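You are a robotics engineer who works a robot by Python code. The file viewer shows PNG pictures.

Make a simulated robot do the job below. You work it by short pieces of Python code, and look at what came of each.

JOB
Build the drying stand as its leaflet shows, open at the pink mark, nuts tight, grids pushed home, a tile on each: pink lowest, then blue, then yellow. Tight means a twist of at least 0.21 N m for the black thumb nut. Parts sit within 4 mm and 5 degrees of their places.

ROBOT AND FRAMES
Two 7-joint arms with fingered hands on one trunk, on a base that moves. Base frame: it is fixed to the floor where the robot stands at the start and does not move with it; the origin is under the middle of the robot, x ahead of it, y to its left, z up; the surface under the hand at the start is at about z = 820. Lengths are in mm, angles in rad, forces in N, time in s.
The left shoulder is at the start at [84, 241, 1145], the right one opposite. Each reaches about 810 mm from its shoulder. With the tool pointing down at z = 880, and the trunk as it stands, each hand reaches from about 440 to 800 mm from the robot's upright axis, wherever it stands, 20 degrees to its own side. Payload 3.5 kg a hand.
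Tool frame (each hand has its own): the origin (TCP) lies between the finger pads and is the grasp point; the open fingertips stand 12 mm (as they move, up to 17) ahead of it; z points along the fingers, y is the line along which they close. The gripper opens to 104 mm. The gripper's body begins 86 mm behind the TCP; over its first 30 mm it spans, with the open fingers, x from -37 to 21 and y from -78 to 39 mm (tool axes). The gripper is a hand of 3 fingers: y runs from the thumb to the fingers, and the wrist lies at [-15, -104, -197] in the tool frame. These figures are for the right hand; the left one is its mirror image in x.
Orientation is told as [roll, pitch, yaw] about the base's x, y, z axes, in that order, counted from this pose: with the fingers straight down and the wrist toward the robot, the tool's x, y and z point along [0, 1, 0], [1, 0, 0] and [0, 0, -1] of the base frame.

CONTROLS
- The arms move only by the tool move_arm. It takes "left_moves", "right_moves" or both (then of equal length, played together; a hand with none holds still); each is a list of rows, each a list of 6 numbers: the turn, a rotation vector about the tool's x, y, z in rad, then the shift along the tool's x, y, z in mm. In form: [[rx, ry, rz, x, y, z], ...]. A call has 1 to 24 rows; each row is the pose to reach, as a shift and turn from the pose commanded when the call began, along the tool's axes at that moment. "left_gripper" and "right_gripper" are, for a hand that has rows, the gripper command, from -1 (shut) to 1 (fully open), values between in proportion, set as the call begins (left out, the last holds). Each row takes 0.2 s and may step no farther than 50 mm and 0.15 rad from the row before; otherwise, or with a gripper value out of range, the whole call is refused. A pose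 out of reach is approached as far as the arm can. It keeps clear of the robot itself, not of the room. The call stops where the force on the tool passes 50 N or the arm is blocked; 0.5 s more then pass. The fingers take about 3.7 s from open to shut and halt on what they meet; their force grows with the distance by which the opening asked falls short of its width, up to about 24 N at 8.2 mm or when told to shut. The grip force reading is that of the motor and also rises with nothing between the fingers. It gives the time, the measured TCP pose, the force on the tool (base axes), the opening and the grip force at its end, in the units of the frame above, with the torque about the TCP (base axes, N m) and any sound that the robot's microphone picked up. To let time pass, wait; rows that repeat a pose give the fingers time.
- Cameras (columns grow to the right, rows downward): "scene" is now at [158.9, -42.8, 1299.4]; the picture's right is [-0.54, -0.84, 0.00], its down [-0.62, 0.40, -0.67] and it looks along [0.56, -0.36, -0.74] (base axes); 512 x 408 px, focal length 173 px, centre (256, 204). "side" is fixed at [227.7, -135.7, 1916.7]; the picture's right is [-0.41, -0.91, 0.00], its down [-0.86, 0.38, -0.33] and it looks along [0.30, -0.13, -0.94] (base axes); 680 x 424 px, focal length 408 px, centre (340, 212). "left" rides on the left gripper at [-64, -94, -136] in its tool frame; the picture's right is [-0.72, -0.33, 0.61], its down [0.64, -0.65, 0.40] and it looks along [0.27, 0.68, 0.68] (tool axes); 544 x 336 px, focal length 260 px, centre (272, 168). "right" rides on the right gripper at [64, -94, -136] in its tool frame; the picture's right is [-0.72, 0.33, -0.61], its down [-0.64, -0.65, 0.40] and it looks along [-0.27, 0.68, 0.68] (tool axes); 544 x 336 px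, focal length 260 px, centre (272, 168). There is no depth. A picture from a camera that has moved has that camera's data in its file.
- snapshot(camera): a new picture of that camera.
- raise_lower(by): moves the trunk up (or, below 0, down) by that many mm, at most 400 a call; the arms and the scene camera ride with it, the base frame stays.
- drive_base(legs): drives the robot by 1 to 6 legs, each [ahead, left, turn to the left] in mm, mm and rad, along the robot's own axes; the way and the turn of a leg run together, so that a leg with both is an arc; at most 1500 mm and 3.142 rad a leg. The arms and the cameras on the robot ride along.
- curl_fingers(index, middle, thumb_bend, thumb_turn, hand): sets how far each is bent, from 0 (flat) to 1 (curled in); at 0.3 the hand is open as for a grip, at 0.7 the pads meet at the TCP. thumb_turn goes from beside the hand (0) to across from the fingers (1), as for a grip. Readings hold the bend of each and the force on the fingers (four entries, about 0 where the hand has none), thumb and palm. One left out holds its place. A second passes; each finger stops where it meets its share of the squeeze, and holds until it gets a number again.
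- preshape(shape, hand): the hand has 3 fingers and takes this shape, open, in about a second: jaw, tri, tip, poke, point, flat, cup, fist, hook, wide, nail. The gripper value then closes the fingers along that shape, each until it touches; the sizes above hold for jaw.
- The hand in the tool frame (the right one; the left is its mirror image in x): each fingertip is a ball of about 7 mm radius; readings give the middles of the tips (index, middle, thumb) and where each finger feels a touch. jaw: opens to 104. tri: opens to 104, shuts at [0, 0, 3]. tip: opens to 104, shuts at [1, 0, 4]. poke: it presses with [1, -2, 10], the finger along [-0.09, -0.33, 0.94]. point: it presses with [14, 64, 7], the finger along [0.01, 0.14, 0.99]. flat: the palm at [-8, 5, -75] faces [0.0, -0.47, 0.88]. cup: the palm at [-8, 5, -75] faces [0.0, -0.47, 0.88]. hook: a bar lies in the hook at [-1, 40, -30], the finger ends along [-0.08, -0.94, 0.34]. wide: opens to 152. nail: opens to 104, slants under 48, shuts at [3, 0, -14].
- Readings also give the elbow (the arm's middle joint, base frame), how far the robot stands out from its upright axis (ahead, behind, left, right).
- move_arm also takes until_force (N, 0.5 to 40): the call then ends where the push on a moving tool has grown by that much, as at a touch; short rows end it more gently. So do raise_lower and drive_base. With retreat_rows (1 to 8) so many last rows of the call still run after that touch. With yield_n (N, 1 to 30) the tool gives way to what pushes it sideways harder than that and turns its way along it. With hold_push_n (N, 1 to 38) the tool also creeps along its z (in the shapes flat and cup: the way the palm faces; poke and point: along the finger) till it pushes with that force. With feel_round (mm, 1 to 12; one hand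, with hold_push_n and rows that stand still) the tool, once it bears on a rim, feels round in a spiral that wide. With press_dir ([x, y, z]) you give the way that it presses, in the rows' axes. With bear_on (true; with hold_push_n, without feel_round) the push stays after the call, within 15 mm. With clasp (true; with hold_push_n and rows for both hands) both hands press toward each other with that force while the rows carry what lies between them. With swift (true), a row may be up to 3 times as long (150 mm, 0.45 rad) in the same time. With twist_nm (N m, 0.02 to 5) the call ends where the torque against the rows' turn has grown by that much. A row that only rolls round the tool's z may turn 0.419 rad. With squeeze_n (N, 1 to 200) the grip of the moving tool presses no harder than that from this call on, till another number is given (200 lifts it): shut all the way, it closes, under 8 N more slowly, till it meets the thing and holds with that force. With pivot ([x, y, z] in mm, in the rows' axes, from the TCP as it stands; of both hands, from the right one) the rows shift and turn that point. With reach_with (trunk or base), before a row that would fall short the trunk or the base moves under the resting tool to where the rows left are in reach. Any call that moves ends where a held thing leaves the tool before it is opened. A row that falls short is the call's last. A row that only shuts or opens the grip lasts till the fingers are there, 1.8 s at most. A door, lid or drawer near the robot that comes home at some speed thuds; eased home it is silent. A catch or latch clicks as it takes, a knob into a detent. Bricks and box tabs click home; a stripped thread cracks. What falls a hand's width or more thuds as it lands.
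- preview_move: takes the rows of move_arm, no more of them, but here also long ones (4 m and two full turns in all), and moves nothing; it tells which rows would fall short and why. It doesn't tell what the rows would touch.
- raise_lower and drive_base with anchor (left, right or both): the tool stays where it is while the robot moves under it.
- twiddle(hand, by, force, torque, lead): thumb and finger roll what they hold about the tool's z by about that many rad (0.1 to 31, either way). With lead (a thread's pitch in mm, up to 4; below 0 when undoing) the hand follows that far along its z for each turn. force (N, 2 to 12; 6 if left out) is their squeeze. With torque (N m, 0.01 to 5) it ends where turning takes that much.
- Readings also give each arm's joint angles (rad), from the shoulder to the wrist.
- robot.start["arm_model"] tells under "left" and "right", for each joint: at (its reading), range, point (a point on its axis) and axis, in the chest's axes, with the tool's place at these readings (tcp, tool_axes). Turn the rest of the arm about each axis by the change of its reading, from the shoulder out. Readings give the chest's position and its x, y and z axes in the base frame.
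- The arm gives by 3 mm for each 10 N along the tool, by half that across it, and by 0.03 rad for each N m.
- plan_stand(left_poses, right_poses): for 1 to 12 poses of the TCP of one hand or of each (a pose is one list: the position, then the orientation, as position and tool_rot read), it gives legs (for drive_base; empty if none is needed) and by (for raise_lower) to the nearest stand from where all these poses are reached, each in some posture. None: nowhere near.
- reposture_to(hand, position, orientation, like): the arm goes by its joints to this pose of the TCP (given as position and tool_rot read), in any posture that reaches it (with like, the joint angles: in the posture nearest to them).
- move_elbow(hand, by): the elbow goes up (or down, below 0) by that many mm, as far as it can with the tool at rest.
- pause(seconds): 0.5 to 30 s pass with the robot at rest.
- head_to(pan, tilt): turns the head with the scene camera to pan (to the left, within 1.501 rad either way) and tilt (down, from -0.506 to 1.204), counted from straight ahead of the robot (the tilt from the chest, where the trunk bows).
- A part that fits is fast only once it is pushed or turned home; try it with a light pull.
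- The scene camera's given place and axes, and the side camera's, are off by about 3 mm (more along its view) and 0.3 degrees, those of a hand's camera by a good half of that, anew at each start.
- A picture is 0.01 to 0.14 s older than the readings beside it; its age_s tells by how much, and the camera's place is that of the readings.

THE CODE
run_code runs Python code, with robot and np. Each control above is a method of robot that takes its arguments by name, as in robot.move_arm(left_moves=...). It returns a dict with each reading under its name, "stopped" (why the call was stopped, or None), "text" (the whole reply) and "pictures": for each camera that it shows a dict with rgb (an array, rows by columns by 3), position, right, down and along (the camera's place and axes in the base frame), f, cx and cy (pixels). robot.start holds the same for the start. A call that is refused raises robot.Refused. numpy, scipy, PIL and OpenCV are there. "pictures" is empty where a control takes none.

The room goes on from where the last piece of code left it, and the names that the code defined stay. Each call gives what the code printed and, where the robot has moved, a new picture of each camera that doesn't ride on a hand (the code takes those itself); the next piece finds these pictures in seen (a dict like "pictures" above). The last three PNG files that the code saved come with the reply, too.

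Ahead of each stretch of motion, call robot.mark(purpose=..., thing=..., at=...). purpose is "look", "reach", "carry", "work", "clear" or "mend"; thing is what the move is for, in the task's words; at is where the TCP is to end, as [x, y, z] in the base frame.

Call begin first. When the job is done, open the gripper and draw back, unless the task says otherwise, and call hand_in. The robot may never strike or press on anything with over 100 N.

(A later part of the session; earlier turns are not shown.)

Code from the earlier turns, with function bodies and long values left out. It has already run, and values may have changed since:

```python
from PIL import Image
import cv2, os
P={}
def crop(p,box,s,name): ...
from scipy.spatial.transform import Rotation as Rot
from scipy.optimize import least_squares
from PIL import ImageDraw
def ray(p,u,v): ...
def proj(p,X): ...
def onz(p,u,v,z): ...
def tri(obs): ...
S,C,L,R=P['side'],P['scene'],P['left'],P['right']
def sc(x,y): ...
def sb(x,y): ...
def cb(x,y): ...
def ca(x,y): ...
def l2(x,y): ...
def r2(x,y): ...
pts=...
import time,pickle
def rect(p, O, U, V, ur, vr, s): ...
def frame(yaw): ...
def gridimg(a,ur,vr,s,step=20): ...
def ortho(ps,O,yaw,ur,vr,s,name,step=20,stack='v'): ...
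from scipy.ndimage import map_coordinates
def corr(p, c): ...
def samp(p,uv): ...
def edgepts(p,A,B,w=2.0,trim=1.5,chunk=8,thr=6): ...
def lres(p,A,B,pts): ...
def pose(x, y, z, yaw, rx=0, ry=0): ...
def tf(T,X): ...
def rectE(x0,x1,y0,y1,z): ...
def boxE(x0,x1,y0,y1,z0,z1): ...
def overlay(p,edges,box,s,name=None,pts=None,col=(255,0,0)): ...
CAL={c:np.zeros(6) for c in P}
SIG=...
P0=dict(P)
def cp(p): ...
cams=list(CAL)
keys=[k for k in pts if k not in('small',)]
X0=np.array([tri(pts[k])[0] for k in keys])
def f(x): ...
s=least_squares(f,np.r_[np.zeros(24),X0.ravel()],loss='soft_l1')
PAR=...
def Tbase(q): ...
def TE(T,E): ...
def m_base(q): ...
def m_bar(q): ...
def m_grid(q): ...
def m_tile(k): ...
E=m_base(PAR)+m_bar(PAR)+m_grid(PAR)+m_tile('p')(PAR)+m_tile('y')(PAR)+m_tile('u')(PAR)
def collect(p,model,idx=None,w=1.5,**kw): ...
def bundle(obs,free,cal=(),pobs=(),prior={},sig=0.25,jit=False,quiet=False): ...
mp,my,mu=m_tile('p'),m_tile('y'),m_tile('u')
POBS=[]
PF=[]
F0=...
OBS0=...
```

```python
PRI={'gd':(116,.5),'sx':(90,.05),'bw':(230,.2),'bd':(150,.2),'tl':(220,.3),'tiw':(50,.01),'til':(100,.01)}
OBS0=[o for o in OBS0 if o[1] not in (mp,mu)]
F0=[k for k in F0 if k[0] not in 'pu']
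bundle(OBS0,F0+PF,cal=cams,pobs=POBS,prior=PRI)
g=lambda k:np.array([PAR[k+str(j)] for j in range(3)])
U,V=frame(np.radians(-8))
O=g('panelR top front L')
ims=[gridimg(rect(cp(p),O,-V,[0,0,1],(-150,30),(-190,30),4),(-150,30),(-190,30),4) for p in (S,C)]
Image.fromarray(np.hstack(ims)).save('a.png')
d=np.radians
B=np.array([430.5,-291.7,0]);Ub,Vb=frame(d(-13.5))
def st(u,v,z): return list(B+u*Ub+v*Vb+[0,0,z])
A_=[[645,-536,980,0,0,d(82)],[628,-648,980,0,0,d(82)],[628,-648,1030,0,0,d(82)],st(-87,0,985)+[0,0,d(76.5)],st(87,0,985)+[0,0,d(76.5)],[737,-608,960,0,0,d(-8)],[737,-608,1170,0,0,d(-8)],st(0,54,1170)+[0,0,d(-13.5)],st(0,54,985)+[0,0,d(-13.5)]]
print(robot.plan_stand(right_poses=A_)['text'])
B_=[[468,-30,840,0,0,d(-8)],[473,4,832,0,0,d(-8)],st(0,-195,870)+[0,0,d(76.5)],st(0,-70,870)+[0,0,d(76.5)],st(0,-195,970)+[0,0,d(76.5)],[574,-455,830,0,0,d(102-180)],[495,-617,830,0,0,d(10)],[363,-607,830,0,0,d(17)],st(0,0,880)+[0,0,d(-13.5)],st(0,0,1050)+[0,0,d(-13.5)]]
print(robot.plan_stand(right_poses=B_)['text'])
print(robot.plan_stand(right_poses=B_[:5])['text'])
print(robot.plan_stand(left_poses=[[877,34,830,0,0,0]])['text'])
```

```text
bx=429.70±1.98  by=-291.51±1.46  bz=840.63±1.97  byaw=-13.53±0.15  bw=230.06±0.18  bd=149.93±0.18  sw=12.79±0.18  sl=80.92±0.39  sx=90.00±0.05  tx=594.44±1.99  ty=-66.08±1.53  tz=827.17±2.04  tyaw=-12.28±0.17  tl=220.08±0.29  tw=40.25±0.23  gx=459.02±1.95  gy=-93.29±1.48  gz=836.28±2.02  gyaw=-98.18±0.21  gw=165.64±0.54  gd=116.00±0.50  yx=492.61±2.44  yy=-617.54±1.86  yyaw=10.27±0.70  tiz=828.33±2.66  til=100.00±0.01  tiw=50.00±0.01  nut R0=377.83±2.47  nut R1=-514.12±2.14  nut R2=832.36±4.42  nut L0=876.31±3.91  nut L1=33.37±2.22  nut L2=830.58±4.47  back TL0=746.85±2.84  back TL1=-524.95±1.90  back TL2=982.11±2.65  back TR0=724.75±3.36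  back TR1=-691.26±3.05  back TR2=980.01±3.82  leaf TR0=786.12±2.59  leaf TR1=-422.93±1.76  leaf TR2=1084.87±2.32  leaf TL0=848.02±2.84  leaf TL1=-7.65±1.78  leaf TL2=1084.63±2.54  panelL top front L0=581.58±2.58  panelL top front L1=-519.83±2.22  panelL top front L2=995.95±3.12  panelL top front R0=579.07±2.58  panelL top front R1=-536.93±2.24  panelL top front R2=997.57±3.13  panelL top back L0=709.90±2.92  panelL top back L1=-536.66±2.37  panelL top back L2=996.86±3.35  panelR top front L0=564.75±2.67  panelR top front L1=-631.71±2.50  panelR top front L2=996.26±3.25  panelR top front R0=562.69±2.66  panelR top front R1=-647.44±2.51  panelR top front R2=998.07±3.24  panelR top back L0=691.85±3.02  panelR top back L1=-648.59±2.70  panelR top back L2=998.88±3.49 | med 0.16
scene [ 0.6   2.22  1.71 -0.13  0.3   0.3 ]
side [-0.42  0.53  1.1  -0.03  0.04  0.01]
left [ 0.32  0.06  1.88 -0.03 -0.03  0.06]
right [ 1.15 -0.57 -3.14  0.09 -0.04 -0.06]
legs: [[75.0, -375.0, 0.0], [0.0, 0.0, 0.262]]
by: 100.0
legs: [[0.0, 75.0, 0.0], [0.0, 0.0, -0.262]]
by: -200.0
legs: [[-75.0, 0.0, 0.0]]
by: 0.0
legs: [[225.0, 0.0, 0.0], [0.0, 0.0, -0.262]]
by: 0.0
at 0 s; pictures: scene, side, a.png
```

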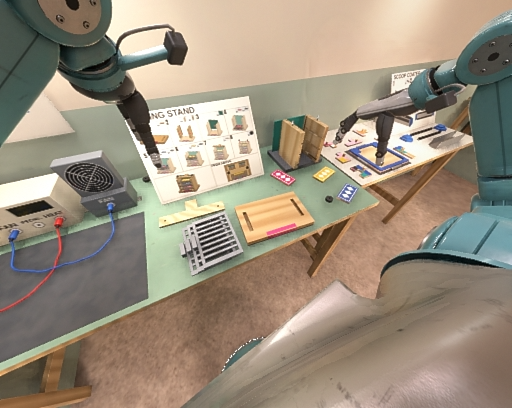

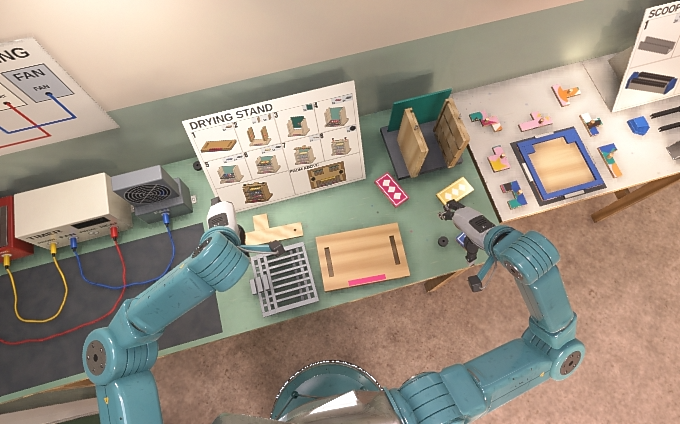

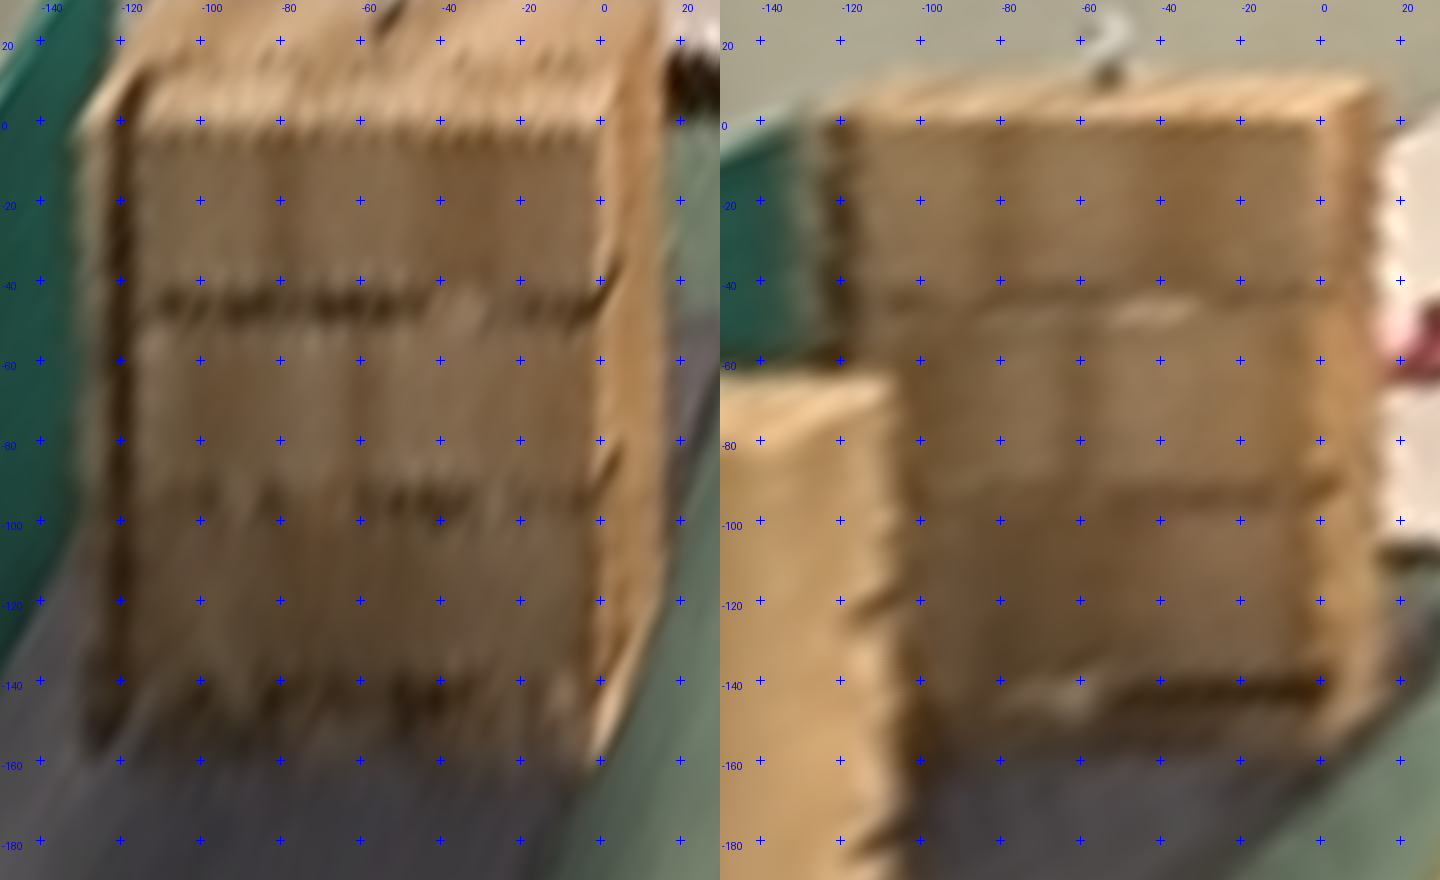

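```python
AM=robot.start['arm_model']
R0=np.array([[0,1,0],[1,0,0],[0,0,-1.]]).T
def Rtool(rpy): return Rot.from_euler('xyz',rpy).as_matrix()@R0
def rpyof(Rm): return Rot.from_matrix(Rm@R0.T).as_euler('xyz')
def rodr(a,t):
    K=np.array([[0,-a[2],a[1]],[a[2],0,-a[0]],[-a[1],a[0],0]]);return np.eye(3)+np.sin(t)*K+(1-np.cos(t))*K@K
AMn={h:{k:np.array(v,float) for k,v in AM[h].items()} for h in AM}
def fk(h,q):
    m=AMn[h];Rm=np.eye(3);t=np.zeros(3);ps=[];ax=[]
    for i in range(7):
        a=m['axis'][i]/np.linalg.norm(m['axis'][i]);p=m['point'][i]
        ps.append(Rm@p+t);ax.append(Rm@a)
        Ri=rodr(a,q[i]-m['at'][i]);t=t+Rm@(p-Ri@p);Rm=Rm@Ri
    return Rm@m['tcp']+t,Rm@m['tool_axes'].T,np.array(ps),np.array(ax)
def chest(x,y,hd,dz=0,pitch=0.179,cx=65):
    Rz=rodr([0,0,1],hd);return np.array([x,y,1147.4+dz])+Rz@[cx,0,0],Rz@rodr([0,1,0],pitch)
def ik(h,ch,pos,Rm,q0,it=60):
    m=AMn[h];p=ch[1].T@(np.array(pos)-ch[0]);Rt=ch[1].T@Rm;q=np.array(q0,float);lo,hi=m['range'].T;mid=(lo+hi)/2;hw=(hi-lo)/2
    for k in range(it):
        t,Rc,ps,ax=fk(h,q);e=np.r_[(p-t)/300,cv2.Rodrigues(Rt@Rc.T)[0].ravel()]
        J=np.vstack([np.cross(ax,t-ps).T/300,ax.T]);Ji=J.T@np.linalg.inv(J@J.T+1e-3*np.eye(6))
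        z=-((q-mid)/hw)**5*0.3*(k<it-8)
        dq=Ji@e+(np.eye(7)-Ji@J)@z;dq*=min(1,0.4/np.abs(dq).max()) if np.abs(dq).max()>0 else 1
        q=np.clip(q+dq,lo,hi)
    t,Rc,ps,ax=fk(h,q)
    return q,np.linalg.norm(p-t)+300*np.linalg.norm(cv2.Rodrigues(Rt@Rc.T)[0]),np.minimum(q-lo,hi-q).min(),ps@ch[1].T+ch[0]
def test(h,ch,poses,q0=None,show=True):
    q=AMn[h]['at'] if q0 is None else q0;out=[]
    for p in poses:
        q,e,mg,ps=ik(h,ch,p[:3],Rtool(p[3:]),q);out.append(mg-e/100)
        if show: print(np.round(p,1),'err %.0f margin %.2f'%(e,mg),q,'elbow',ps[3].round())
    return np.array(out)
for s_ in [(75,-375,.262,100),(90,-350,0,150),(80,-300,0.1,150)]:
    print(s_);test('right',chest(*s_),A_)
for s_ in [(-100,0,0,0),(-120,-50,0,0),(-60,50,-0.2,0)]:
    print(s_);test('right',chest(*s_),B_)
```

```text
(75, -375, 0.262, 100)
[ 645.  -536.   980.     0.     0.     1.4] err 0 margin 0.19 [-0.96  2.08  0.75  1.66  2.4  -0.71 -1.11] elbow [ 438. -789. 1293.]
[ 628.  -648.   980.     0.     0.     1.4] err 0 margin 0.38 [-0.77  1.84  0.57  1.59  2.42 -0.91 -1.35] elbow [ 382. -838. 1280.]
[ 628.  -648.  1030.     0.     0.     1.4] err 0 margin 0.51 [-0.62  1.81  0.59  1.62  2.35 -1.04 -1.23] elbow [ 370. -844. 1287.]
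[ 450.8 -207.1  985.     0.     0.     1.3] err 344 margin 0.00 [-0.67  2.57  0.57  2.24  2.86  0.45 -0.73] elbow [ 463. -677. 1399.]
[ 410.2 -376.3  985.     0.     0.     1.3] err 159 margin 0.00 [-0.59  2.57  0.37  2.51  2.86  0.49 -0.96] elbow [ 451. -684. 1411.]
[ 737.  -608.   960.     0.     0.    -0.1] err 219 margin 0.00 [-0.78  2.57 -0.26  1.81  2.86  0.27  0.35] elbow [ 476. -693. 1364.]
[ 737.  -608.  1170.     0.     0.    -0.1] err 0 margin 0.37 [-0.48  2.19  0.7   1.68  1.49 -1.09  1.04] elbow [ 409. -777. 1381.]
[ 483.  -304.3 1170.     0.     0.    -0.2] err 201 margin 0.00 [-0.75  2.57  1.44  2.11  1.64 -1.72  2.29] elbow [ 466. -665. 1401.]
[ 483.  -304.3  985.     0.     0.    -0.2] err 281 margin 0.00 [-1.15  2.57  1.25  2.23  1.13 -1.78  2.59] elbow [ 509. -654. 1299.]
(90, -350, 0, 150)
[ 645.  -536.   980.     0.     0.     1.4] err 59 margin 0.00 [-1.15  2.5   0.85  1.37  2.64 -0.7  -1.36] elbow [ 427. -753. 1336.]
[ 628.  -648.   980.     0.     0.     1.4] err 33 margin 0.00 [-1.15  2.3   0.79  1.31  2.7  -0.87 -1.6 ] elbow [ 389. -802. 1325.]
[ 628.  -648.  1030.     0.     0.     1.4] err 0 margin 0.02 [-1.13  2.23  0.91  1.36  2.55 -0.96 -1.44] elbow [ 375. -815. 1329.]
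[ 450.8 -207.1  985.     0.     0.     1.3] err 458 margin 0.00 [-0.85  2.57  0.69  2.23  2.86  0.58 -1.12] elbow [ 412. -739. 1410.]
[ 410.2 -376.3  985.     0.     0.     1.3] err 179 margin 0.00 [-0.88  2.57  0.54  2.41  2.86  0.48 -1.2 ] elbow [ 414. -743. 1400.]
[ 737.  -608.   960.     0.     0.    -0.1] err 314 margin 0.00 [-0.98  2.57 -0.08  1.69  2.86  0.35  0.19] elbow [ 417. -757. 1368.]
[ 737.  -608.  1170.     0.     0.    -0.1] err 0 margin 0.08 [-0.83  2.48  0.94  1.5   1.47 -0.95  1.03] elbow [ 398. -756. 1413.]
[ 483.  -304.3 1170.     0.     0.    -0.2] err 335 margin 0.00 [-0.9   2.57  1.46  2.17  1.46 -1.66  2.34] elbow [ 413. -731. 1418.]
[ 483.  -304.3  985.     0.     0.    -0.2] err 460 margin 0.00 [-1.15  2.57  1.18  2.26  0.98 -1.76  2.64] elbow [ 437. -733. 1347.]
(80, -300, 0.1, 150)
[ 645.  -536.   980.     0.     0.     1.4] err 24 margin 0.00 [-1.15  2.27  0.8   1.38  2.64 -0.77 -1.47] elbow [ 418. -726. 1324.]
[ 628.  -648.   980.     0.     0.     1.4] err 11 margin 0.00 [-1.15  2.1   0.75  1.23  2.7  -0.98 -1.71] elbow [ 383. -763. 1314.]
[ 628.  -648.  1030.     0.     0.     1.4] err 0 margin 0.10 [-1.05  2.05  0.79  1.29  2.58 -1.07 -1.58] elbow [ 368. -773. 1328.]
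[ 450.8 -207.1  985.     0.     0.     1.3] err 314 margin 0.00 [-0.87  2.57  0.59  2.23  2.86  0.49 -1.03] elbow [ 441. -657. 1403.]
[ 410.2 -376.3  985.     0.     0.     1.3] err 48 margin 0.00 [-0.84  2.57  0.36  2.48  2.86  0.42 -1.24] elbow [ 437. -662. 1407.]
[ 737.  -608.   960.     0.     0.    -0.1] err 214 margin 0.00 [-0.96  2.57 -0.14  1.56  2.86  0.22  0.2 ] elbow [ 444. -674. 1372.]
[ 737.  -608.  1170.     0.     0.    -0.1] err 0 margin 0.28 [-0.68  2.28  0.73  1.54  1.52 -0.89  0.92] elbow [ 383. -728. 1416.]
[ 483.  -304.3 1170.     0.     0.    -0.2] err 175 margin 0.00 [-0.88  2.57  1.42  2.26  1.46 -1.67  2.28] elbow [ 437. -647. 1422.]
[ 483.  -304.3  985.     0.     0.    -0.2] err 291 margin 0.00 [-1.15  2.57  1.1   2.3   0.92 -1.69  2.56] elbow [ 464. -647. 1345.]
(-100, 0, 0, 0)
[468.  -30.  840.    0.    0.   -0.1] err 287 margin 0.00 [-1.15  2.57  1.1   1.76  0.9  -1.22  1.91] elbow [ 247. -383. 1195.]
[473.    4.  832.    0.    0.   -0.1] err 360 margin 0.00 [-1.15  2.57  1.12  1.73  0.9  -1.25  1.96] elbow [ 247. -383. 1195.]
[ 240.9 -246.2  870.     0.     0.     1.3] err 0 margin 0.18 [-0.4   2.32 -0.09  2.34  0.07  0.22  1.19] elbow [ 120. -464. 1298.]
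[ 362.4 -275.4  870.     0.     0.     1.3] err 0 margin 0.32 [-0.72  2.24  0.34  1.82 -0.34  0.56  1.63] elbow [ 155. -471. 1243.]
[ 240.9 -246.2  970.     0.     0.     1.3] err 0 margin 0.14 [ 0.06  2.19 -0.08  2.37 -0.54  0.56  2.  ] elbow [  34. -488. 1311.]
[ 574.  -455.   830.     0.     0.    -1.4] err 193 margin 0.00 [-1.15  2.57  0.66  0.72  1.63 -1.09  1.76] elbow [ 245. -390. 1184.]
[ 495.  -617.   830.     0.     0.     0.2] err 225 margin 0.00 [-1.15  2.17  0.79  0.5   2.86 -0.81 -1.13] elbow [ 171. -478. 1169.]
[ 363.  -607.   830.     0.     0.     0.3] err 0 margin 0.32 [-0.83  1.71  0.45  1.19  2.52 -0.65 -1.1 ] elbow [  43. -538. 1150.]
[ 430.5 -291.7  880.     0.     0.    -0.2] err 0 margin 0.27 [-0.82  2.3   0.59  2.05  0.87 -0.88  1.74] elbow [ 176. -456. 1238.]
[ 430.5 -291.7 1050.     0.     0.    -0.2] err 0 margin 0.34 [-0.47  2.22  0.77  2.02  1.41 -1.11  1.28] elbow [ 121. -468. 1290.]
(-120, -50, 0, 0)
[468.  -30.  840.    0.    0.   -0.1] err 391 margin 0.00 [-1.15  2.57  1.14  1.67  0.93 -1.26  1.93] elbow [ 227. -433. 1196.]
[473.    4.  832.    0.    0.   -0.1] err 461 margin 0.00 [-1.15  2.57  1.15  1.65  0.93 -1.28  1.98] elbow [ 227. -433. 1196.]
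[ 240.9 -246.2  870.     0.     0.     1.3] err 0 margin 0.13 [-0.56  2.43  0.13  2.32  0.32  0.11  1.11] elbow [ 141. -484. 1297.]
[ 362.4 -275.4  870.     0.     0.     1.3] err 0 margin 0.21 [-0.82  2.36  0.46  1.8  -0.35  0.49  1.74] elbow [ 166. -494. 1243.]
[ 240.9 -246.2  970.     0.     0.     1.3] err 0 margin 0.15 [-0.18  2.32  0.18  2.36 -0.48  0.42  2.09] elbow [  65. -508. 1329.]
[ 574.  -455.   830.     0.     0.    -1.4] err 249 margin 0.00 [-1.15  2.57  0.73  0.72  1.59 -1.16  1.83] elbow [ 226. -439. 1186.]
[ 495.  -617.   830.     0.     0.     0.2] err 158 margin 0.00 [-1.15  2.2   0.71  0.7   2.86 -0.65 -0.99] elbow [ 158. -523. 1169.]
[ 363.  -607.   830.     0.     0.     0.3] err 0 margin 0.38 [-0.77  1.73  0.41  1.37  2.33 -0.53 -0.85] elbow [  28. -587. 1157.]
[ 430.5 -291.7  880.     0.     0.    -0.2] err 179 margin 0.00 [-0.65  2.57 -0.03  2.1   2.86  0.51  0.11] elbow [ 170. -455. 1293.]
[ 430.5 -291.7 1050.     0.     0.    -0.2] err 0 margin 0.20 [-0.61  2.36  0.91  1.94  1.41 -1.15  1.37] elbow [ 140. -486. 1295.]
(-60, 50, -0.2, 0)
[468.  -30.  840.    0.    0.   -0.1] err 339 margin 0.00 [-1.15  2.57  1.14  1.86  0.84 -1.23  1.88] elbow [ 204. -394. 1196.]
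[473.    4.  832.    0.    0.   -0.1] err 410 margin 0.00 [-1.15  2.57  1.15  1.85  0.84 -1.27  1.95] elbow [ 204. -394. 1196.]
[ 240.9 -246.2  870.     0.     0.     1.3] err 0 margin 0.28 [-0.53  2.27  0.13  2.24 -0.39  0.38  1.55] elbow [  75. -457. 1274.]
[ 362.4 -275.4  870.     0.     0.     1.3] err 0 margin 0.21 [-0.87  2.35  0.52  1.71 -0.35  0.68  1.57] elbow [ 136. -443. 1233.]
[ 240.9 -246.2  970.     0.     0.     1.3] err 0 margin 0.24 [-0.17  2.14  0.19  2.27 -0.58  0.7   1.94] elbow [   7. -466. 1290.]
[ 574.  -455.   830.     0.     0.    -1.4] err 211 margin 0.00 [-1.15  2.57  0.72  0.89  1.5  -1.07  1.82] elbow [ 201. -400. 1185.]
[ 495.  -617.   830.     0.     0.     0.2] err 352 margin 0.00 [-1.15  2.37  1.03  0.27  2.78 -0.99 -1.19] elbow [ 163. -437. 1185.]
[ 363.  -607.   830.     0.     0.     0.3] err 55 margin 0.00 [-1.15  2.03  0.68  0.9   2.86 -0.78 -1.35] elbow [  71. -490. 1158.]
[ 430.5 -291.7  880.     0.     0.    -0.2] err 160 margin 0.00 [-0.65  2.57 -0.    2.06  2.86  0.44 -0.03] elbow [ 144. -405. 1293.]
[ 430.5 -291.7 1050.     0.     0.    -0.2] err 0 margin 0.25 [-0.58  2.32  0.89  1.95  1.45 -1.03  1.15] elbow [  97. -438. 1291.]
at 0 s; pictures: none, as the robot has not moved
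```

```python
Z={h:fk(h,np.zeros(7)) for h in AMn}
for h in Z: print(Z[h][2].round(1).tolist(),Z[h][3].round(3).tolist())
def wrap(a): return (a+np.pi)%(2*np.pi)-np.pi
def dec3(Rs,a1,a2,a3):
    # Rs = R(a1,q1)R(a2,q2)R(a3,q3); a2 perp to a1 and a3 ; two solutions
    v=Rs@a3;c=v@a1;A=a1@a3;Bq=a1@np.cross(a2,a3);ph=np.arctan2(Bq,A);out=[]
    for sg in(1,-1):
        q2=wrap(ph+sg*np.arccos(np.clip(c/np.hypot(A,Bq),-1,1)))
        R2=Rot.from_rotvec(q2[:,None]*a2);w=R2.apply(a3)
        wp=w-(w@a1)[:,None]*a1;vp=v-c[:,None]*a1
        q1=np.arctan2(np.cross(wp,vp)@a1,(wp*vp).sum(1))
        R3=(Rot.from_rotvec(q1[:,None]*a1)*R2).inv()*Rot.from_matrix(Rs)
        out.append(np.stack([q1,q2,wrap(R3.as_rotvec()@a3)],1))
    return out
PSI=np.radians(np.arange(-180,180,4.))
def ikall(h,ch,pos,Rm):
    t0,Rz,ps,ax=Z[h];p=ch[1].T@(np.array(pos,float)-ch[0]);Rt=ch[1].T@Rm
    Ra=Rt@Rz.T;u_,_,vt=np.linalg.svd(Ra);Ra=u_@vt;W=p+Ra@(ps[5]-t0);Sh=ps[1];D=np.linalg.norm(W-Sh)
    lo,hi=AMn[h]['range'].T
    q4s=np.linspace(lo[3],hi[3],120);Ws=Rot.from_rotvec(q4s[:,None]*ax[3]).apply(ps[5]-ps[3])+ps[3]-Sh;Ds=np.linalg.norm(Ws,axis=1);i0=Ds.argmax()
    if D>Ds.max() or D<Ds.min(): return None
    q4=np.interp(D,Ds[i0:][::-1],q4s[i0:][::-1]);R4=rodr(ax[3],q4);w=R4@(ps[5]-ps[3])+ps[3]-Sh
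    n=(W-Sh)/D;w/=np.linalg.norm(w);e=ps[3]-Sh;e-=w*(e@w);e/=np.linalg.norm(e)
    dn=np.array([0,0,-1.]);dn-=n*(dn@n);dn/=np.linalg.norm(dn)
    Ral=np.stack([n,dn,np.cross(n,dn)],1)@np.stack([w,e,np.cross(w,e)],1).T
    sg=1 if h=='left' else -1
    Rs=Rot.from_rotvec(sg*PSI[:,None]*n).as_matrix()@Ral
    El=(Rs@(ps[3]-Sh)+Sh)@ch[1].T+ch[0]
    Rw=np.transpose(Rs@R4,(0,2,1))@Ra;Q=[]
    for a in dec3(Rs,*ax[:3]):
        for b in dec3(Rw,*ax[4:]): Q.append(np.c_[a,np.full(len(a),q4),b,np.degrees(PSI),El])
    Q=np.vstack(Q);mg=np.minimum(Q[:,:7]-lo,hi-Q[:,:7]).min(1)
    return Q,mg,D
def test(h,ch,poses,show=True,br=None):
    out=[]
    for p in poses:
        r=ikall(h,ch,p[:3],Rtool(p[3:]))
        if r is None:
            out.append(-1)
            if show: print(np.round(p,1),'out of reach')
            continue
        Q,mg,D=r;s=f'{np.round(p[:3]).astype(int)} {np.degrees(p[3:]).round().astype(int)} D={D:.0f}';best=-1
        for nm,m in(('q6<0',Q[:,5]<0),('q6>0',Q[:,5]>0)):
            ok=m&(mg>0)&(Q[:,7]>0)&(Q[:,7]<150)
            if ok.any():
                j=np.where(ok,mg,-9).argmax();s+=f' | {nm} psi {Q[ok,7].min():.0f}..{Q[ok,7].max():.0f} best {Q[j,7]:.0f} mg {mg[j]:.2f} q{Q[j,4:7].round(1)}'
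                if br in(None,nm): best=max(best,mg[j])
        out.append(best)
        if show: print(s)
    return np.array(out)
for s_ in [(75,-375,.262,100),(90,-300,0,60),(70,-250,0.1,50)]:
    print(s_);test('right',chest(*s_),A_)
for s_ in [(-75,0,0,0),(-40,0,0,-60)]:
    print(s_);test('right',chest(*s_),B_)
```

```text
[[20.0, 173.5, 0.0], [20.0, 240.5, 0.0], [20.0, 240.5, -90.5], [48.7, 240.5, -301.6], [20.0, 240.5, -390.7], [20.0, 240.5, -580.1], [20.0, 240.4, -635.1]] [[0.0, -1.0, 0.0], [1.0, 0.0, -0.0], [-0.0, 0.0, 1.0], [0.0, -1.0, 0.0], [-0.0, 0.0, 1.0], [-0.0, -1.0, 0.0], [-0.0, 0.0, 1.0]]
[[20.0, -173.5, 0.0], [20.0, -240.5, 0.0], [20.0, -240.5, -90.5], [48.7, -240.5, -301.7], [20.1, -240.5, -390.8], [20.1, -240.5, -580.1], [20.1, -240.5, -635.1]] [[0.0, -1.0, 0.0], [-1.0, 0.0, -0.0], [0.0, 0.0, -1.0], [-0.0, -1.0, -0.0], [0.0, 0.0, -1.0], [-0.0, -1.0, -0.0], [0.0, 0.0, -1.0]]
(75, -375, 0.262, 100)
[ 645 -536  980] [ 0  0 82] D=435 | q6<0 psi 8..148 best 76 mg 0.86 q[ 1.8 -1.1 -0.8] | q6>0 psi 8..148 best 92 mg 0.75 q[-1.1  0.9  2.3]
[ 628 -648  980] [ 0  0 82] D=447 | q6<0 psi 16..124 best 84 mg 0.82 q[ 2.  -1.1 -1.1] | q6>0 psi 16..148 best 88 mg 0.91 q[-1.   1.1  2. ]
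[ 628 -648 1030] [ 0  0 82] D=443 | q6<0 psi 24..124 best 80 mg 0.76 q[ 2.1 -1.2 -1.1] | q6>0 psi 24..148 best 84 mg 0.80 q[-1.   1.2  2.1]
[ 451 -207  985] [ 0  0 76] D=357 | q6<0 psi 4..148 best 52 mg 0.49 q[ 0.7 -1.5  0.3] | q6>0 psi 8..148 best 84 mg 0.49 q[-2.2  1.1 -2.5]
[ 410.2 -376.3  985.     0.     0.     1.3] out of reach
[ 737 -608  960] [ 0  0 -8] D=422 | q6<0 psi 4..148 best 80 mg 0.79 q[ 0.8 -1.2  1.1] | q6>0 psi 28..148 best 100 mg 0.61 q[-2.2  1.  -1.8]
[ 737 -608 1170] [ 0  0 -8] D=431 | q6<0 psi 28..140 best 88 mg 0.64 q[ 1.3 -1.4  1. ] | q6>0 psi 28..140 best 88 mg 0.64 q[-1.9  1.4 -2.2]
[ 483 -304 1170] [  0   0 -14] D=354 | q6<0 psi 112..148 best 140 mg 0.41 q[ 1.7 -1.5  2.2] | q6>0 psi 112..148 best 140 mg 0.41 q[-1.4  1.5 -0.9]
[ 483 -304  985] [  0   0 -14] D=337 | q6<0 psi 96..148 best 124 mg 0.41 q[ 1.2 -1.6  2.6] | q6>0 psi 96..148 best 124 mg 0.41 q[-1.9  1.6 -0.6]
(90, -300, 0, 60)
[ 645 -536  980] [ 0  0 82] D=482 | q6<0 psi 12..128 best 84 mg 0.81 q[ 2.  -1.2 -1. ] | q6>0 psi 12..136 best 92 mg 0.89 q[-1.   1.1  2.1]
[ 628 -648  980] [ 0  0 82] D=502 | q6<0 psi 20..124 best 84 mg 0.67 q[ 2.1 -1.3 -1.3] | q6>0 psi 20..148 best 92 mg 0.74 q[-0.9  1.3  1.8]
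[ 628 -648 1030] [ 0  0 82] D=502 | q6<0 psi 28..124 best 88 mg 0.62 q[ 2.2 -1.4 -1.3] | q6>0 psi 28..148 best 92 mg 0.67 q[-0.8  1.3  1.8]
[ 451 -207  985] [ 0  0 76] D=351 | q6<0 psi 8..148 best 56 mg 0.47 q[ 0.9 -1.5  0.2] | q6>0 psi 8..148 best 104 mg 0.47 q[-1.9  0.9 -2.5]
[ 410.2 -376.3  985.     0.     0.     1.3] out of reach
[ 737 -608  960] [ 0  0 -8] D=464 | q6<0 psi 4..136 best 88 mg 0.94 q[ 1.  -1.1  0.9] | q6>0 psi 24..136 best 96 mg 0.78 q[-2.1  1.  -2.2]
[ 737 -608 1170] [ 0  0 -8] D=490 | q6<0 psi 4..128 best 96 mg 0.72 q[ 1.5 -1.2  0.7] | q6>0 psi 16..128 best 100 mg 0.60 q[-1.6  1.2 -2.4]
[ 483 -304 1170] [  0   0 -14] D=358 | q6<0 psi 108..148 best 136 mg 0.43 q[ 1.7 -1.6  2. ] | q6>0 psi 108..148 best 136 mg 0.43 q[-1.4  1.6 -1.1]
[ 483 -304  985] [  0   0 -14] D=320 | q6<0 psi 96..148 best 120 mg 0.33 q[ 1.2 -1.6  2.3] | q6>0 psi 96..148 best 120 mg 0.33 q[-2.   1.6 -0.8]
(70, -250, 0.1, 50)
[ 645 -536  980] [ 0  0 82] D=494 | q6<0 psi 16..124 best 84 mg 0.73 q[ 2.1 -1.3 -1.2] | q6>0 psi 16..148 best 92 mg 0.81 q[-0.9  1.2  1.9]
[ 628 -648  980] [ 0  0 82] D=526 | q6<0 psi 24..120 best 88 mg 0.59 q[ 2.3 -1.4 -1.5] | q6>0 psi 24..148 best 96 mg 0.62 q[-0.8  1.4  1.6]
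[ 628 -648 1030] [ 0  0 82] D=527 | q6<0 psi 28..120 best 88 mg 0.52 q[ 2.3 -1.5 -1.4] | q6>0 psi 28..148 best 92 mg 0.55 q[-0.8  1.5  1.7]
[ 451 -207  985] [ 0  0 76] D=312 | q6<0 psi 20..148 best 48 mg 0.30 q[ 1.  -1.7  0.2] | q6>0 psi 48..148 best 88 mg 0.30 q[-1.9  1.1 -2.7]
[ 410.2 -376.3  985.     0.     0.     1.3] out of reach
[ 737 -608  960] [ 0  0 -8] D=472 | q6<0 psi 4..148 best 88 mg 0.99 q[ 1.1 -1.   0.8] | q6>0 psi 20..148 best 96 mg 0.68 q[-2.   0.9 -2.3]
[ 737 -608 1170] [ 0  0 -8] D=502 | q6<0 psi 4..136 best 84 mg 0.70 q[ 1.4 -1.3  0.6] | q6>0 psi 16..136 best 96 mg 0.42 q[-1.5  1.2 -2.6]
[ 483 -304 1170] [  0   0 -14] D=323 | q6<0 psi 108..148 best 128 mg 0.35 q[ 1.7 -1.6  1.9] | q6>0 psi 108..148 best 128 mg 0.35 q[-1.4  1.6 -1.2]
[ 483 -304  985] [  0   0 -14] D=273 | q6<0 psi 92..148 best 104 mg 0.15 q[ 1.1 -1.8  2.2] | q6>0 psi 92..148 best 104 mg 0.15 q[-2.1  1.8 -0.9]
(-75, 0, 0, 0)
[468 -30 840] [ 0  0 -8] D=424 | q6<0 psi 4..148 best 108 mg 0.65 q[ 0.8 -1.3  1.8] | q6>0 psi 4..148 best 112 mg 0.59 q[-2.3  1.3 -1.3]
[473   4 832] [ 0  0 -8] D=448 | q6<0 psi 4..148 best 96 mg 0.57 q[ 0.7 -1.4  1.7] | q6>0 psi 4..148 best 108 mg 0.54 q[-2.3  1.3 -1.3]
[ 241 -246  870] [ 0  0 76] D=259 | q6<0 psi 24..148 best 96 mg 0.09 q[ 1.7 -0.8 -0.7] | q6>0 psi 24..148 best 96 mg 0.09 q[-1.4  0.8  2.5]
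[ 362 -275  870] [ 0  0 76] D=378 | q6<0 psi 20..148 best 60 mg 0.58 q[ 1.6 -1.4 -0.8] | q6>0 psi 20..148 best 60 mg 0.58 q[-1.5  1.4  2.3]
[ 241 -246  970] [ 0  0 76] D=249 | q6<0 psi 28..128 best 80 mg 0.05 q[ 1.9 -1.1 -0.5] | q6>0 psi 28..144 best 80 mg 0.05 q[-1.2  1.1  2.6]
[ 574 -455  830] [  0   0 -78] D=553 | q6<0 psi 4..140 best 104 mg 0.67 q[ 1.1 -1.3  1.8] | q6>0 psi 4..140 best 104 mg 0.67 q[-2.1  1.3 -1.4]
[ 495 -617  830] [ 0  0 10] D=574 | q6<0 psi 4..124 best 4 mg 0.51 q[ 0.7 -1.3 -1. ] | q6>0 psi 4..136 best 12 mg 0.51 q[-2.3  1.2  2.2]
[ 363 -607  830] [ 0  0 17] D=499 | q6<0 psi 4..148 best 76 mg 1.05 q[ 1.8 -0.9 -0.8] | q6>0 psi 4..148 best 108 mg 0.92 q[-0.7  0.7  2.1]
[ 430 -292  880] [  0   0 -14] D=325 | q6<0 psi 4..144 best 56 mg 0.36 q[ 0.5 -1.6  1. ] | q6>0 psi 28..144 best 68 mg 0.36 q[-2.5  1.5 -2. ]
[ 430 -292 1050] [  0   0 -14] D=335 | q6<0 psi 52..140 best 100 mg 0.40 q[ 1.3 -1.3  1.3] | q6>0 psi 52..140 best 100 mg 0.40 q[-1.8  1.3 -1.9]
(-40, 0, 0, -60)
[468 -30 840] [ 0  0 -8] D=384 | q6<0 psi 4..148 best 116 mg 0.61 q[ 1.  -1.4  1.9] | q6>0 psi 4..148 best 116 mg 0.61 q[-2.1  1.4 -1.2]
[473   4 832] [ 0  0 -8] D=408 | q6<0 psi 4..148 best 112 mg 0.57 q[ 1.  -1.4  1.9] | q6>0 psi 4..148 best 112 mg 0.57 q[-2.2  1.4 -1.3]
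[ 240.9 -246.2  870.     0.     0.     1.3] out of reach
[ 362 -275  870] [ 0  0 76] D=339 | q6<0 psi 24..148 best 100 mg 0.41 q[ 2.1 -0.9 -0.9] | q6>0 psi 24..148 best 100 mg 0.41 q[-1.   0.9  2.2]
[ 240.9 -246.2  970.     0.     0.     1.3] out of reach
[ 574 -455  830] [  0   0 -78] D=509 | q6<0 psi 4..136 best 108 mg 0.54 q[ 1.2 -1.4  1.9] | q6>0 psi 4..136 best 108 mg 0.54 q[-2.   1.4 -1.2]
[ 495 -617  830] [ 0  0 10] D=542 | q6<0 psi 4..124 best 68 mg 0.92 q[ 1.7 -1.1 -0.7] | q6>0 psi 4..148 best 96 mg 0.61 q[-1.   0.8  2.4]
[ 363 -607  830] [ 0  0 17] D=471 | q6<0 psi 4..148 best 60 mg 0.79 q[ 1.6 -1.2 -0.7] | q6>0 psi 4..148 best 104 mg 0.78 q[-0.8  0.7  2.2]
[ 430 -292  880] [  0   0 -14] D=284 | q6<0 psi 36..144 best 100 mg 0.19 q[ 1.  -1.3  1.5] | q6>0 psi 36..144 best 100 mg 0.19 q[-2.2  1.3 -1.6]
[ 430 -292 1050] [  0   0 -14] D=327 | q6<0 psi 60..136 best 88 mg 0.36 q[ 1.4 -1.6  1.2] | q6>0 psi 60..136 best 88 mg 0.36 q[-1.7  1.6 -1.9]
at 0 s; pictures: none, as the robot has not moved
```

```python
PSI=np.radians(np.arange(20,101,10.))
def search(h,poses,xs,ys,hs,dzs,mind=255,n=8):
    res=[]
    for x in xs:
        for y in ys:
            if (365.3+0.1434*y-x)*.99<mind: continue
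            for hd in hs:
                for dz in dzs:
                    ch=chest(x,y,hd,dz);Sh=ch[0]+ch[1]@Z[h][2][1];sg=1 if h=='right' else -1
                    Ds=[np.linalg.norm(np.array(p[:3])+Rtool(p[3:])@[-15*sg,-104,-197]-Sh) for p in poses]
                    if max(Ds)>560 or min(Ds)<260: continue
                    m=test(h,ch,poses,False,'q6<0');res.append((round(min(m.min(),(575-max(Ds))/100),2),x,y,hd,dz,int(min(Ds)),int(max(Ds)),int(m.argmin())))
    res.sort(reverse=True)
    for r in res[:n]: print(r)
t=time.time()
search('right',A_,[-20,20,60],[-200,-300,-400,-500],[-.2,0,.2,.4],[0,100,200,300],n=14)
print(time.time()-t)
```

```text
(np.float64(0.2), 20, -500, 0.4, 300, 394, 531, 7)
(np.float64(0.16), 20, -400, 0.4, 300, 351, 537, 7)
(np.float64(0.15), 20, -500, 0.2, 200, 381, 527, 7)
(np.float64(0.14), -20, -500, 0.4, 200, 362, 523, 7)
(np.float64(0.13), 20, -300, 0.2, 200, 299, 557, 7)
(np.float64(0.12), -20, -400, 0.4, 200, 315, 531, 7)
(np.float64(0.12), -20, -500, 0.2, 100, 379, 546, 7)
(np.float64(0.11), 60, -300, 0, 200, 308, 554, 7)
(np.float64(0.1), 20, -400, 0.2, 200, 328, 523, 7)
(np.float64(0.09), 20, -300, 0.4, 200, 264, 537, 7)
(np.float64(0.07), 20, -400, 0, 100, 341, 544, 7)
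(np.float64(0.07), 20, -500, 0.4, 200, 336, 485, 7)
(np.float64(0.07), -20, -400, 0.2, 100, 326, 539, 7)
(np.float64(0.04), 60, -300, 0.2, 200, 267, 523, 7)
0.4870936870574951
at 0 s; pictures: none, as the robot has not moved
```

```python
A2=A_[:6]+[[737,-608,1010,0,0,d(-8)],st(87,0,1020)+[0,0,d(76.5)]]
search('right',A2,[0,20,40,60],[-250,-300,-350,-400,-450,-500],[-.2,-.1,0,.1,.2],[0,50,100,150,200],n=14)
print()
B2=B_+[A_[7],A_[8],[594,-66,825,0,0,d(-12)],[378,-514,825,0,0,0],st(90,0,1020)+[0,0,0]]
search('right',B2,[-160,-130,-100,-70,-40],[-200,-150,-100,-50,0,50],[-.4,-.2,0,.2],[-100,-50,0,50],n=10)
print()
search('right',B_[:5]+B_[5:],[-160,-130,-100,-70,-40],[-200,-150,-100,-50,0,50],[-.4,-.2,0,.2],[-100,-50,0,50],n=10)
```

```text
(np.float64(0.41), 0, -450, 0.2, 150, 337, 528, 7)
(np.float64(0.4), 20, -450, 0.2, 200, 337, 522, 7)
(np.float64(0.38), 0, -450, 0.2, 0, 330, 516, 4)
(np.float64(0.37), 0, -400, 0.1, 50, 328, 537, 4)
(np.float64(0.37), 0, -450, 0.2, 100, 329, 519, 7)
(np.float64(0.37), 0, -450, 0.2, 50, 328, 515, 4)
(np.float64(0.34), 40, -450, 0.2, 200, 322, 503, 7)
(np.float64(0.34), 20, -450, 0.2, 150, 321, 508, 7)
(np.float64(0.34), 0, -400, 0.1, 100, 329, 541, 7)
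(np.float64(0.34), 0, -400, 0.1, 0, 330, 540, 4)
(np.float64(0.33), 40, -400, 0.1, 200, 319, 524, 7)
(np.float64(0.33), 40, -400, 0, 150, 327, 533, 3)
(np.float64(0.33), 40, -400, 0, 100, 319, 524, 7)
(np.float64(0.33), 40, -400, 0, 50, 318, 520, 4)
at 0 s; pictures: none, as the robot has not moved
```

```python
PSI=np.radians(np.arange(4,149,4.))
print('A');test('right',chest(30,-400,0,0),A2)
print('B');test('right',chest(-125,-80,0,0),B2)
def campose(h,pos,Rm):
    sg=1 if h=='right' else -1
    p=P0[h];T=Rtool(robot.start[h+'_tool_rot']);o=np.array(robot.start[h+'_position'])
    q=dict(p);q['position']=np.array(pos)+Rm@T.T@(p['position']-o)
    for k in('right','down','along'): q[k]=Rm@T.T@p[k]
    return q
ims=[]
for pos,rpy in [([380,-60,900],[0,0,d(-50)]),([370,-70,890],[0,-.2,d(-65)]),([380,-70,900],[0,0,d(-70)]),([360,-80,900],[-.2,-.2,d(-55)])]:
    test('left',chest(30,-400,0,0),[pos+rpy])
    q=campose('left',pos,Rtool(rpy));print(q['position'])
    E=m_base(PAR)+TE(Tbase(PAR),boxE(-96,-78,-65,65,14,174)+boxE(78,96,-65,65,14,174))
    ims.append(np.array(overlay(q,E,(0,0,544,336),1)))
Image.fromarray(np.vstack([np.hstack(ims[:2]),np.hstack(ims[2:])])).save('a.png')
ST=dict(robot.start);LOG=[];PICS=[]
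def upd(r,hs=('right',),show=True):
    ST.update({k:v for k,v in r.items() if k!='pictures'});LOG.append({k:v for k,v in r.items() if k!='pictures'})
    if show:
        known=set(robot.start.keys())
        print('t',r.get('time'),'stopped:',r['stopped'],{k:v for k,v in r.items() if k not in known})
        ex=[l for l in r['text'].split('\n') if l.split(':')[0] not in r]
        if ex: print(ex)
        for h in hs: print(h,r[h+'_position'],np.degrees(r[h+'_tool_rot']),'F',r[h+'_contact_force'],'T',r[h+'_torque'],'gap',r[h+'_finger_gap'],'grip',r[h+'_grasp_force'],'ff',r[h+'_finger forces'],'q',np.round(r[h+'_joint angles'],2))
    return r
def cur(h): return np.array(ST[h+'_position'],float),Rtool(ST[h+'_tool_rot'])
def snap(c):
    r=robot.snapshot(camera=c);p=r['pictures'][c];p['cam']=c
    for h in('left','right'):
        T=np.eye(4);T[:3,3],T[:3,:3]=cur(h);p[h+'T']=T
    p['id']=len(PICS);PICS.append(p);return p
def dense(h,wps,blend=25):
    p0,Rc=cur(h);Ps=[p0];Rs=[Rc]
    for w in wps:
        Ps.append(np.array(w[0],float));Rs.append(Rs[-1] if w[1] is None else (np.array(w[1]) if np.ndim(w[1])==2 else Rtool(w[1])))
    X=[];Q=[]
    for i in range(len(Ps)-1):
        rv=Rot.from_matrix(Rs[i].T@Rs[i+1]).as_rotvec();n=int(max(np.linalg.norm(Ps[i+1]-Ps[i]),np.linalg.norm(rv)*330,4))
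        for s_ in np.arange(n)/n: X.append(Ps[i]+(Ps[i+1]-Ps[i])*s_);Q.append(Rs[i]@Rot.from_rotvec(rv*s_).as_matrix())
    X.append(Ps[-1]);Q.append(Rs[-1]);Y=np.c_[np.array(X),np.array(Q).reshape(-1,9)]
    k=min(blend,len(Y)-1)
    if len(wps)>1 and k>0:
        Yp=np.vstack([2*Y[0]-Y[k:0:-1],Y,2*Y[-1]-Y[-2:-k-2:-1]]);Y=np.stack([np.convolve(Yp[:,j],np.ones(2*k+1)/(2*k+1),'valid') for j in range(12)],1)
    return Y
def mkrows(h,Y,n):
    p0,Rc=cur(h);v=np.minimum(1,np.minimum(np.arange(1,n+1),np.arange(n,0,-1))/2.5);s_=np.cumsum(v)/v.sum()*(len(Y)-1);rows=[]
    for x in s_:
        y=np.array([np.interp(x,np.arange(len(Y)),Y[:,j]) for j in range(12)]);u,_,vt=np.linalg.svd(y[3:].reshape(3,3))
        rows.append([float(a) for a in np.r_[Rot.from_matrix(Rc.T@u@vt).as_rotvec(),Rc.T@(y[:3]-p0)]])
    return rows
def go(right=None,left=None,step=40,hold=0,preview=False,blend=25,show=True,**kw):
    W={h:dense(h,w,blend) for h,w in(('right',right),('left',left)) if w is not None}
    Lm=max(len(Y) for Y in W.values())-1;n=1
    while np.minimum(1,np.minimum(np.arange(1,n+1),np.arange(n,0,-1))/2.5).sum()*step<Lm and n<24-hold: n+=1
    a={}
    for h,Y in W.items(): rows=mkrows(h,Y,n);a[h+'_moves']=rows+[rows[-1]]*hold
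    if preview: print(n,robot.preview_move(**a)['text']);return
    return upd(robot.move_arm(**a,**kw),tuple(W),show)
def gv(mm): return float(np.clip(mm/52-1,-1,1))
def grip(h,val,n=1,**kw): return upd(robot.move_arm(**{h+'_moves':[[0]*6]*n,h+'_gripper':val},**kw),(h,))
def mark(pu,th,at): robot.mark(purpose=pu,thing=th,at=[round(float(x),1) for x in at])
```

```text
A
[ 645 -536  980] [ 0  0 82] D=532 | q6<0 psi 4..128 best 88 mg 0.76 q[ 2.1 -1.2 -1. ] | q6>0 psi 4..140 best 96 mg 0.82 q[-0.9  1.2  2.1]
[ 628 -648  980] [ 0  0 82] D=527 | q6<0 psi 12..124 best 88 mg 0.67 q[ 2.2 -1.3 -1.1] | q6>0 psi 12..132 best 96 mg 0.74 q[-0.8  1.3  2. ]
[ 628 -648 1030] [ 0  0 82] D=533 | q6<0 psi 20..124 best 88 mg 0.60 q[ 2.2 -1.4 -1.1] | q6>0 psi 20..132 best 100 mg 0.68 q[-0.7  1.3  2. ]
[ 451 -207  985] [ 0  0 76] D=465 | q6<0 psi 32..148 best 104 mg 0.33 q[ 1.5 -0.9  0.3] | q6>0 psi 64..136 best 108 mg 0.15 q[-1.6  0.9 -2.9]
[ 410 -376  985] [ 0  0 76] D=329 | q6<0 psi 28..148 best 56 mg 0.37 q[ 1.2 -1.6  0.2] | q6>0 psi 48..144 best 112 mg 0.25 q[-1.6  0.7 -2.8]
[ 737 -608  960] [ 0  0 -8] D=518 | q6<0 psi 4..144 best 96 mg 0.89 q[ 1.2 -1.1  0.9] | q6>0 psi 32..144 best 100 mg 0.80 q[-1.9  1.1 -2.2]
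[ 737 -608 1010] [ 0  0 -8] D=522 | q6<0 psi 4..144 best 96 mg 0.83 q[ 1.2 -1.2  0.9] | q6>0 psi 28..144 best 100 mg 0.74 q[-1.9  1.1 -2.3]
[ 410 -376 1020] [ 0  0 76] D=335 | q6<0 psi 32..148 best 60 mg 0.40 q[ 1.3 -1.6  0.3] | q6>0 psi 40..148 best 96 mg 0.21 q[-1.6  1.  -2.8]
B
[468 -30 840] [ 0  0 -8] D=508 | q6<0 psi 12..148 best 88 mg 0.38 q[ 0.7 -1.4  1.5] | q6>0 psi 12..148 best 88 mg 0.38 q[-2.5  1.4 -1.7]
[473   4 832] [ 0  0 -8] D=533 | q6<0 psi 20..148 best 88 mg 0.24 q[ 0.7 -1.3  1.5] | q6>0 psi 60..148 best 88 mg 0.24 q[-2.5  1.3 -1.7]
[ 241 -246  870] [ 0  0 76] D=284 | q6<0 psi 16..144 best 112 mg 0.19 q[ 1.6 -0.5 -0.2] | q6>0 psi 16..144 best 132 mg 0.19 q[-1.3  0.1  2.8]
[ 362 -275  870] [ 0  0 76] D=405 | q6<0 psi 8..132 best 64 mg 0.71 q[ 1.5 -1.3 -0.6] | q6>0 psi 8..140 best 100 mg 0.61 q[-1.2  0.8  2.4]
[ 241 -246  970] [ 0  0 76] D=274 | q6<0 psi 28..136 best 96 mg 0.15 q[ 1.9 -0.8 -0.3] | q6>0 psi 28..144 best 100 mg 0.15 q[-1.3  0.8  2.8]
[ 574.  -455.   830.     0.     0.    -1.4] out of reach
[ 495 -617  830] [ 0  0 10] D=558 | q6<0 psi 4..128 best 12 mg 0.75 q[ 0.7 -1.3 -0.7] | q6>0 psi 4..132 best 108 mg 0.55 q[-0.8  0.7  2.5]
[ 363 -607  830] [ 0  0 17] D=467 | q6<0 psi 4..148 best 68 mg 1.03 q[ 1.5 -1.  -0.5] | q6>0 psi 4..148 best 128 mg 0.57 q[-0.3  0.3  2. ]
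[ 430 -292  880] [  0   0 -14] D=374 | q6<0 psi 4..136 best 88 mg 0.56 q[ 0.8 -1.4  1.4] | q6>0 psi 40..136 best 104 mg 0.56 q[-2.3  1.2 -1.5]
[ 430 -292 1050] [  0   0 -14] D=382 | q6<0 psi 56..140 best 104 mg 0.60 q[ 1.3 -1.4  1.4] | q6>0 psi 56..140 best 104 mg 0.60 q[-1.9  1.4 -1.8]
[ 483 -304 1170] [  0   0 -14] D=475 | q6<0 psi 52..144 best 104 mg 0.57 q[ 1.5 -1.4  1. ] | q6>0 psi 52..144 best 104 mg 0.57 q[-1.6  1.4 -2.1]
[ 483 -304  985] [  0   0 -14] D=421 | q6<0 psi 4..140 best 100 mg 0.72 q[ 1.1 -1.3  1.3] | q6>0 psi 32..140 best 100 mg 0.72 q[-2.   1.3 -1.8]
[594.  -66.  825.    0.    0.   -0.2] out of reach
[ 378 -514  825] [0 0 0] D=396 | q6<0 psi 4..148 best 40 mg 0.67 q[ 0.8 -1.3  0.1] | q6>0 psi 4..140 best 100 mg 0.57 q[-2.1  0.6 -2.4]
[ 409 -379 1020] [0 0 0] D=361 | q6<0 psi 28..140 best 72 mg 0.51 q[ 1.1 -1.5  0.8] | q6>0 psi 28..140 best 72 mg 0.51 q[-2.   1.5 -2.3]
[380 -60 900] [  0   0 -50] D=286 | q6<0 psi 20..148 best 72 mg 0.20 q[ 1.6 -1.1 -0.5] | q6>0 psi 20..148 best 72 mg 0.20 q[-1.5  1.1  2.7]
[ 272.18  -28.68 1037.06]
[370 -70 890] [  0 -11 -65] D=317 | q6<0 psi 16..148 best 84 mg 0.32 q[ 2.1 -0.9 -1.1] | q6>0 psi 16..148 best 84 mg 0.32 q[-1.1  0.9  2.1]
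[ 263.24   11.15 1005.79]
[380 -70 900] [  0   0 -70] D=314 | q6<0 psi 24..148 best 84 mg 0.31 q[ 1.9 -1.  -0.9] | q6>0 psi 24..148 best 84 mg 0.31 q[-1.2  1.   2.3]
[ 289.39   -3.69 1037.06]
[360 -80 900] [-11 -11 -55] D=317 | q6<0 psi 16..148 best 80 mg 0.32 q[ 2.1 -1.  -0.8] | q6>0 psi 16..148 best 80 mg 0.32 q[-1.1  1.   2.3]
[ 262.99   -0.71 1025.28]
at 0 s; pictures: a.png
```

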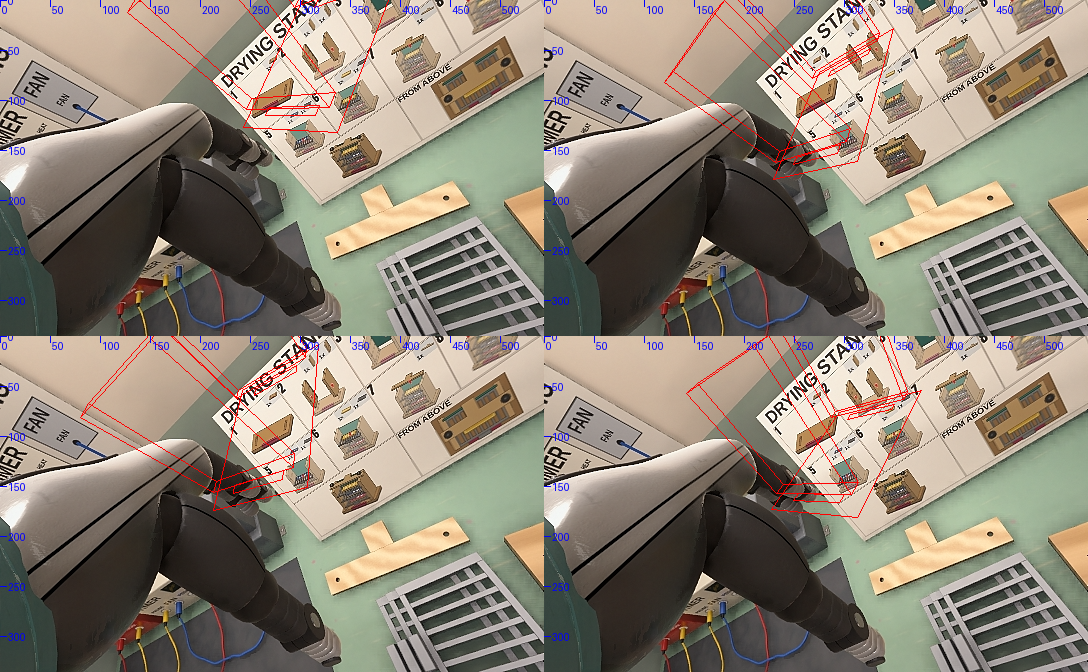

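```python
mark('reach','left side panel',[645,-536,975])
r=upd(robot.drive_base(legs=[[32,-398,0]]),('left','right'))
print(r['robot x, y, heading'],r['chest position'],r['stands out'])
RW=[([600,-600,1075],[0,0,d(65)]),([645,-536,1055],[0,0,d(82)])]
LW=[([420,-150,1020],[0,-.15,d(-30)]),([380,-80,905],[0,-.25,d(-45)])]
go(right=RW,left=LW,preview=True)
c1=snap('scene');l1=snap('left');r1=snap('right');s1=snap('side')
crop(l1,(0,0,544,336),2.5,'a.png');crop(r1,(0,0,544,336),2.5,'b.png')
```

```text
t 2.7 stopped: None {}
left [552.1, -438.0, 1122.8] [ 0.    0.   -0.17] F [0.7, -0.4, 0.7] T [0.02, -0.01, 0.0] gap 103.7 grip 0.1 ff [0.1, 0.0, 0.1, 0.1, 0.0, 0.0] q [ 1.78 -0.02 -1.    1.52  0.85 -2.01  1.19]
right [370.3, -859.2, 1065.6] [-0.11 -0.06 -0.06] F [0.5, 0.6, -0.8] T [-0.01, 0.03, -0.02] gap 103.5 grip 0.1 ff [0.0, 0.1, 0.0, 0.0, 0.0, 0.0] q [-0.17  1.16  1.18  2.24  1.48 -1.82  0.29]
[31.3, -396.6, -0.003] [95.8, -397.1, 1146.8] [597.0, 240.0, 303.0, 591.0]
14 left hand would fall short: row 9, 10, 11, 12, 13, 14 (row 9: joint 4 at its end (1 is at the shoulder); short by 39.0 mm and 0.07 rad; another posture of the arm reaches the last pose; with reach_with the robot looks for a place from which the rows are in reach)
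right hand would fall short: row 13, 14 (row 13: joint 1, 2 at its end (1 is at the shoulder); short by 10.0 mm and 0.035 rad; another posture of the arm reaches the last pose; with reach_with the robot looks for a place from which the rows are in reach)
left fingertips at the last pose, as now bent (base frame): [[416.0, -124.0, 916.0], [429.0, -112.0, 916.0], [340.0, -39.0, 888.0]]
right fingertips at the last pose, as now bent (base frame): [[647.0, -479.0, 1054.0], [664.0, -480.0, 1053.0], [637.0, -595.0, 1055.0]]
at 3 s; pictures: scene, side, a.png, b.png
```

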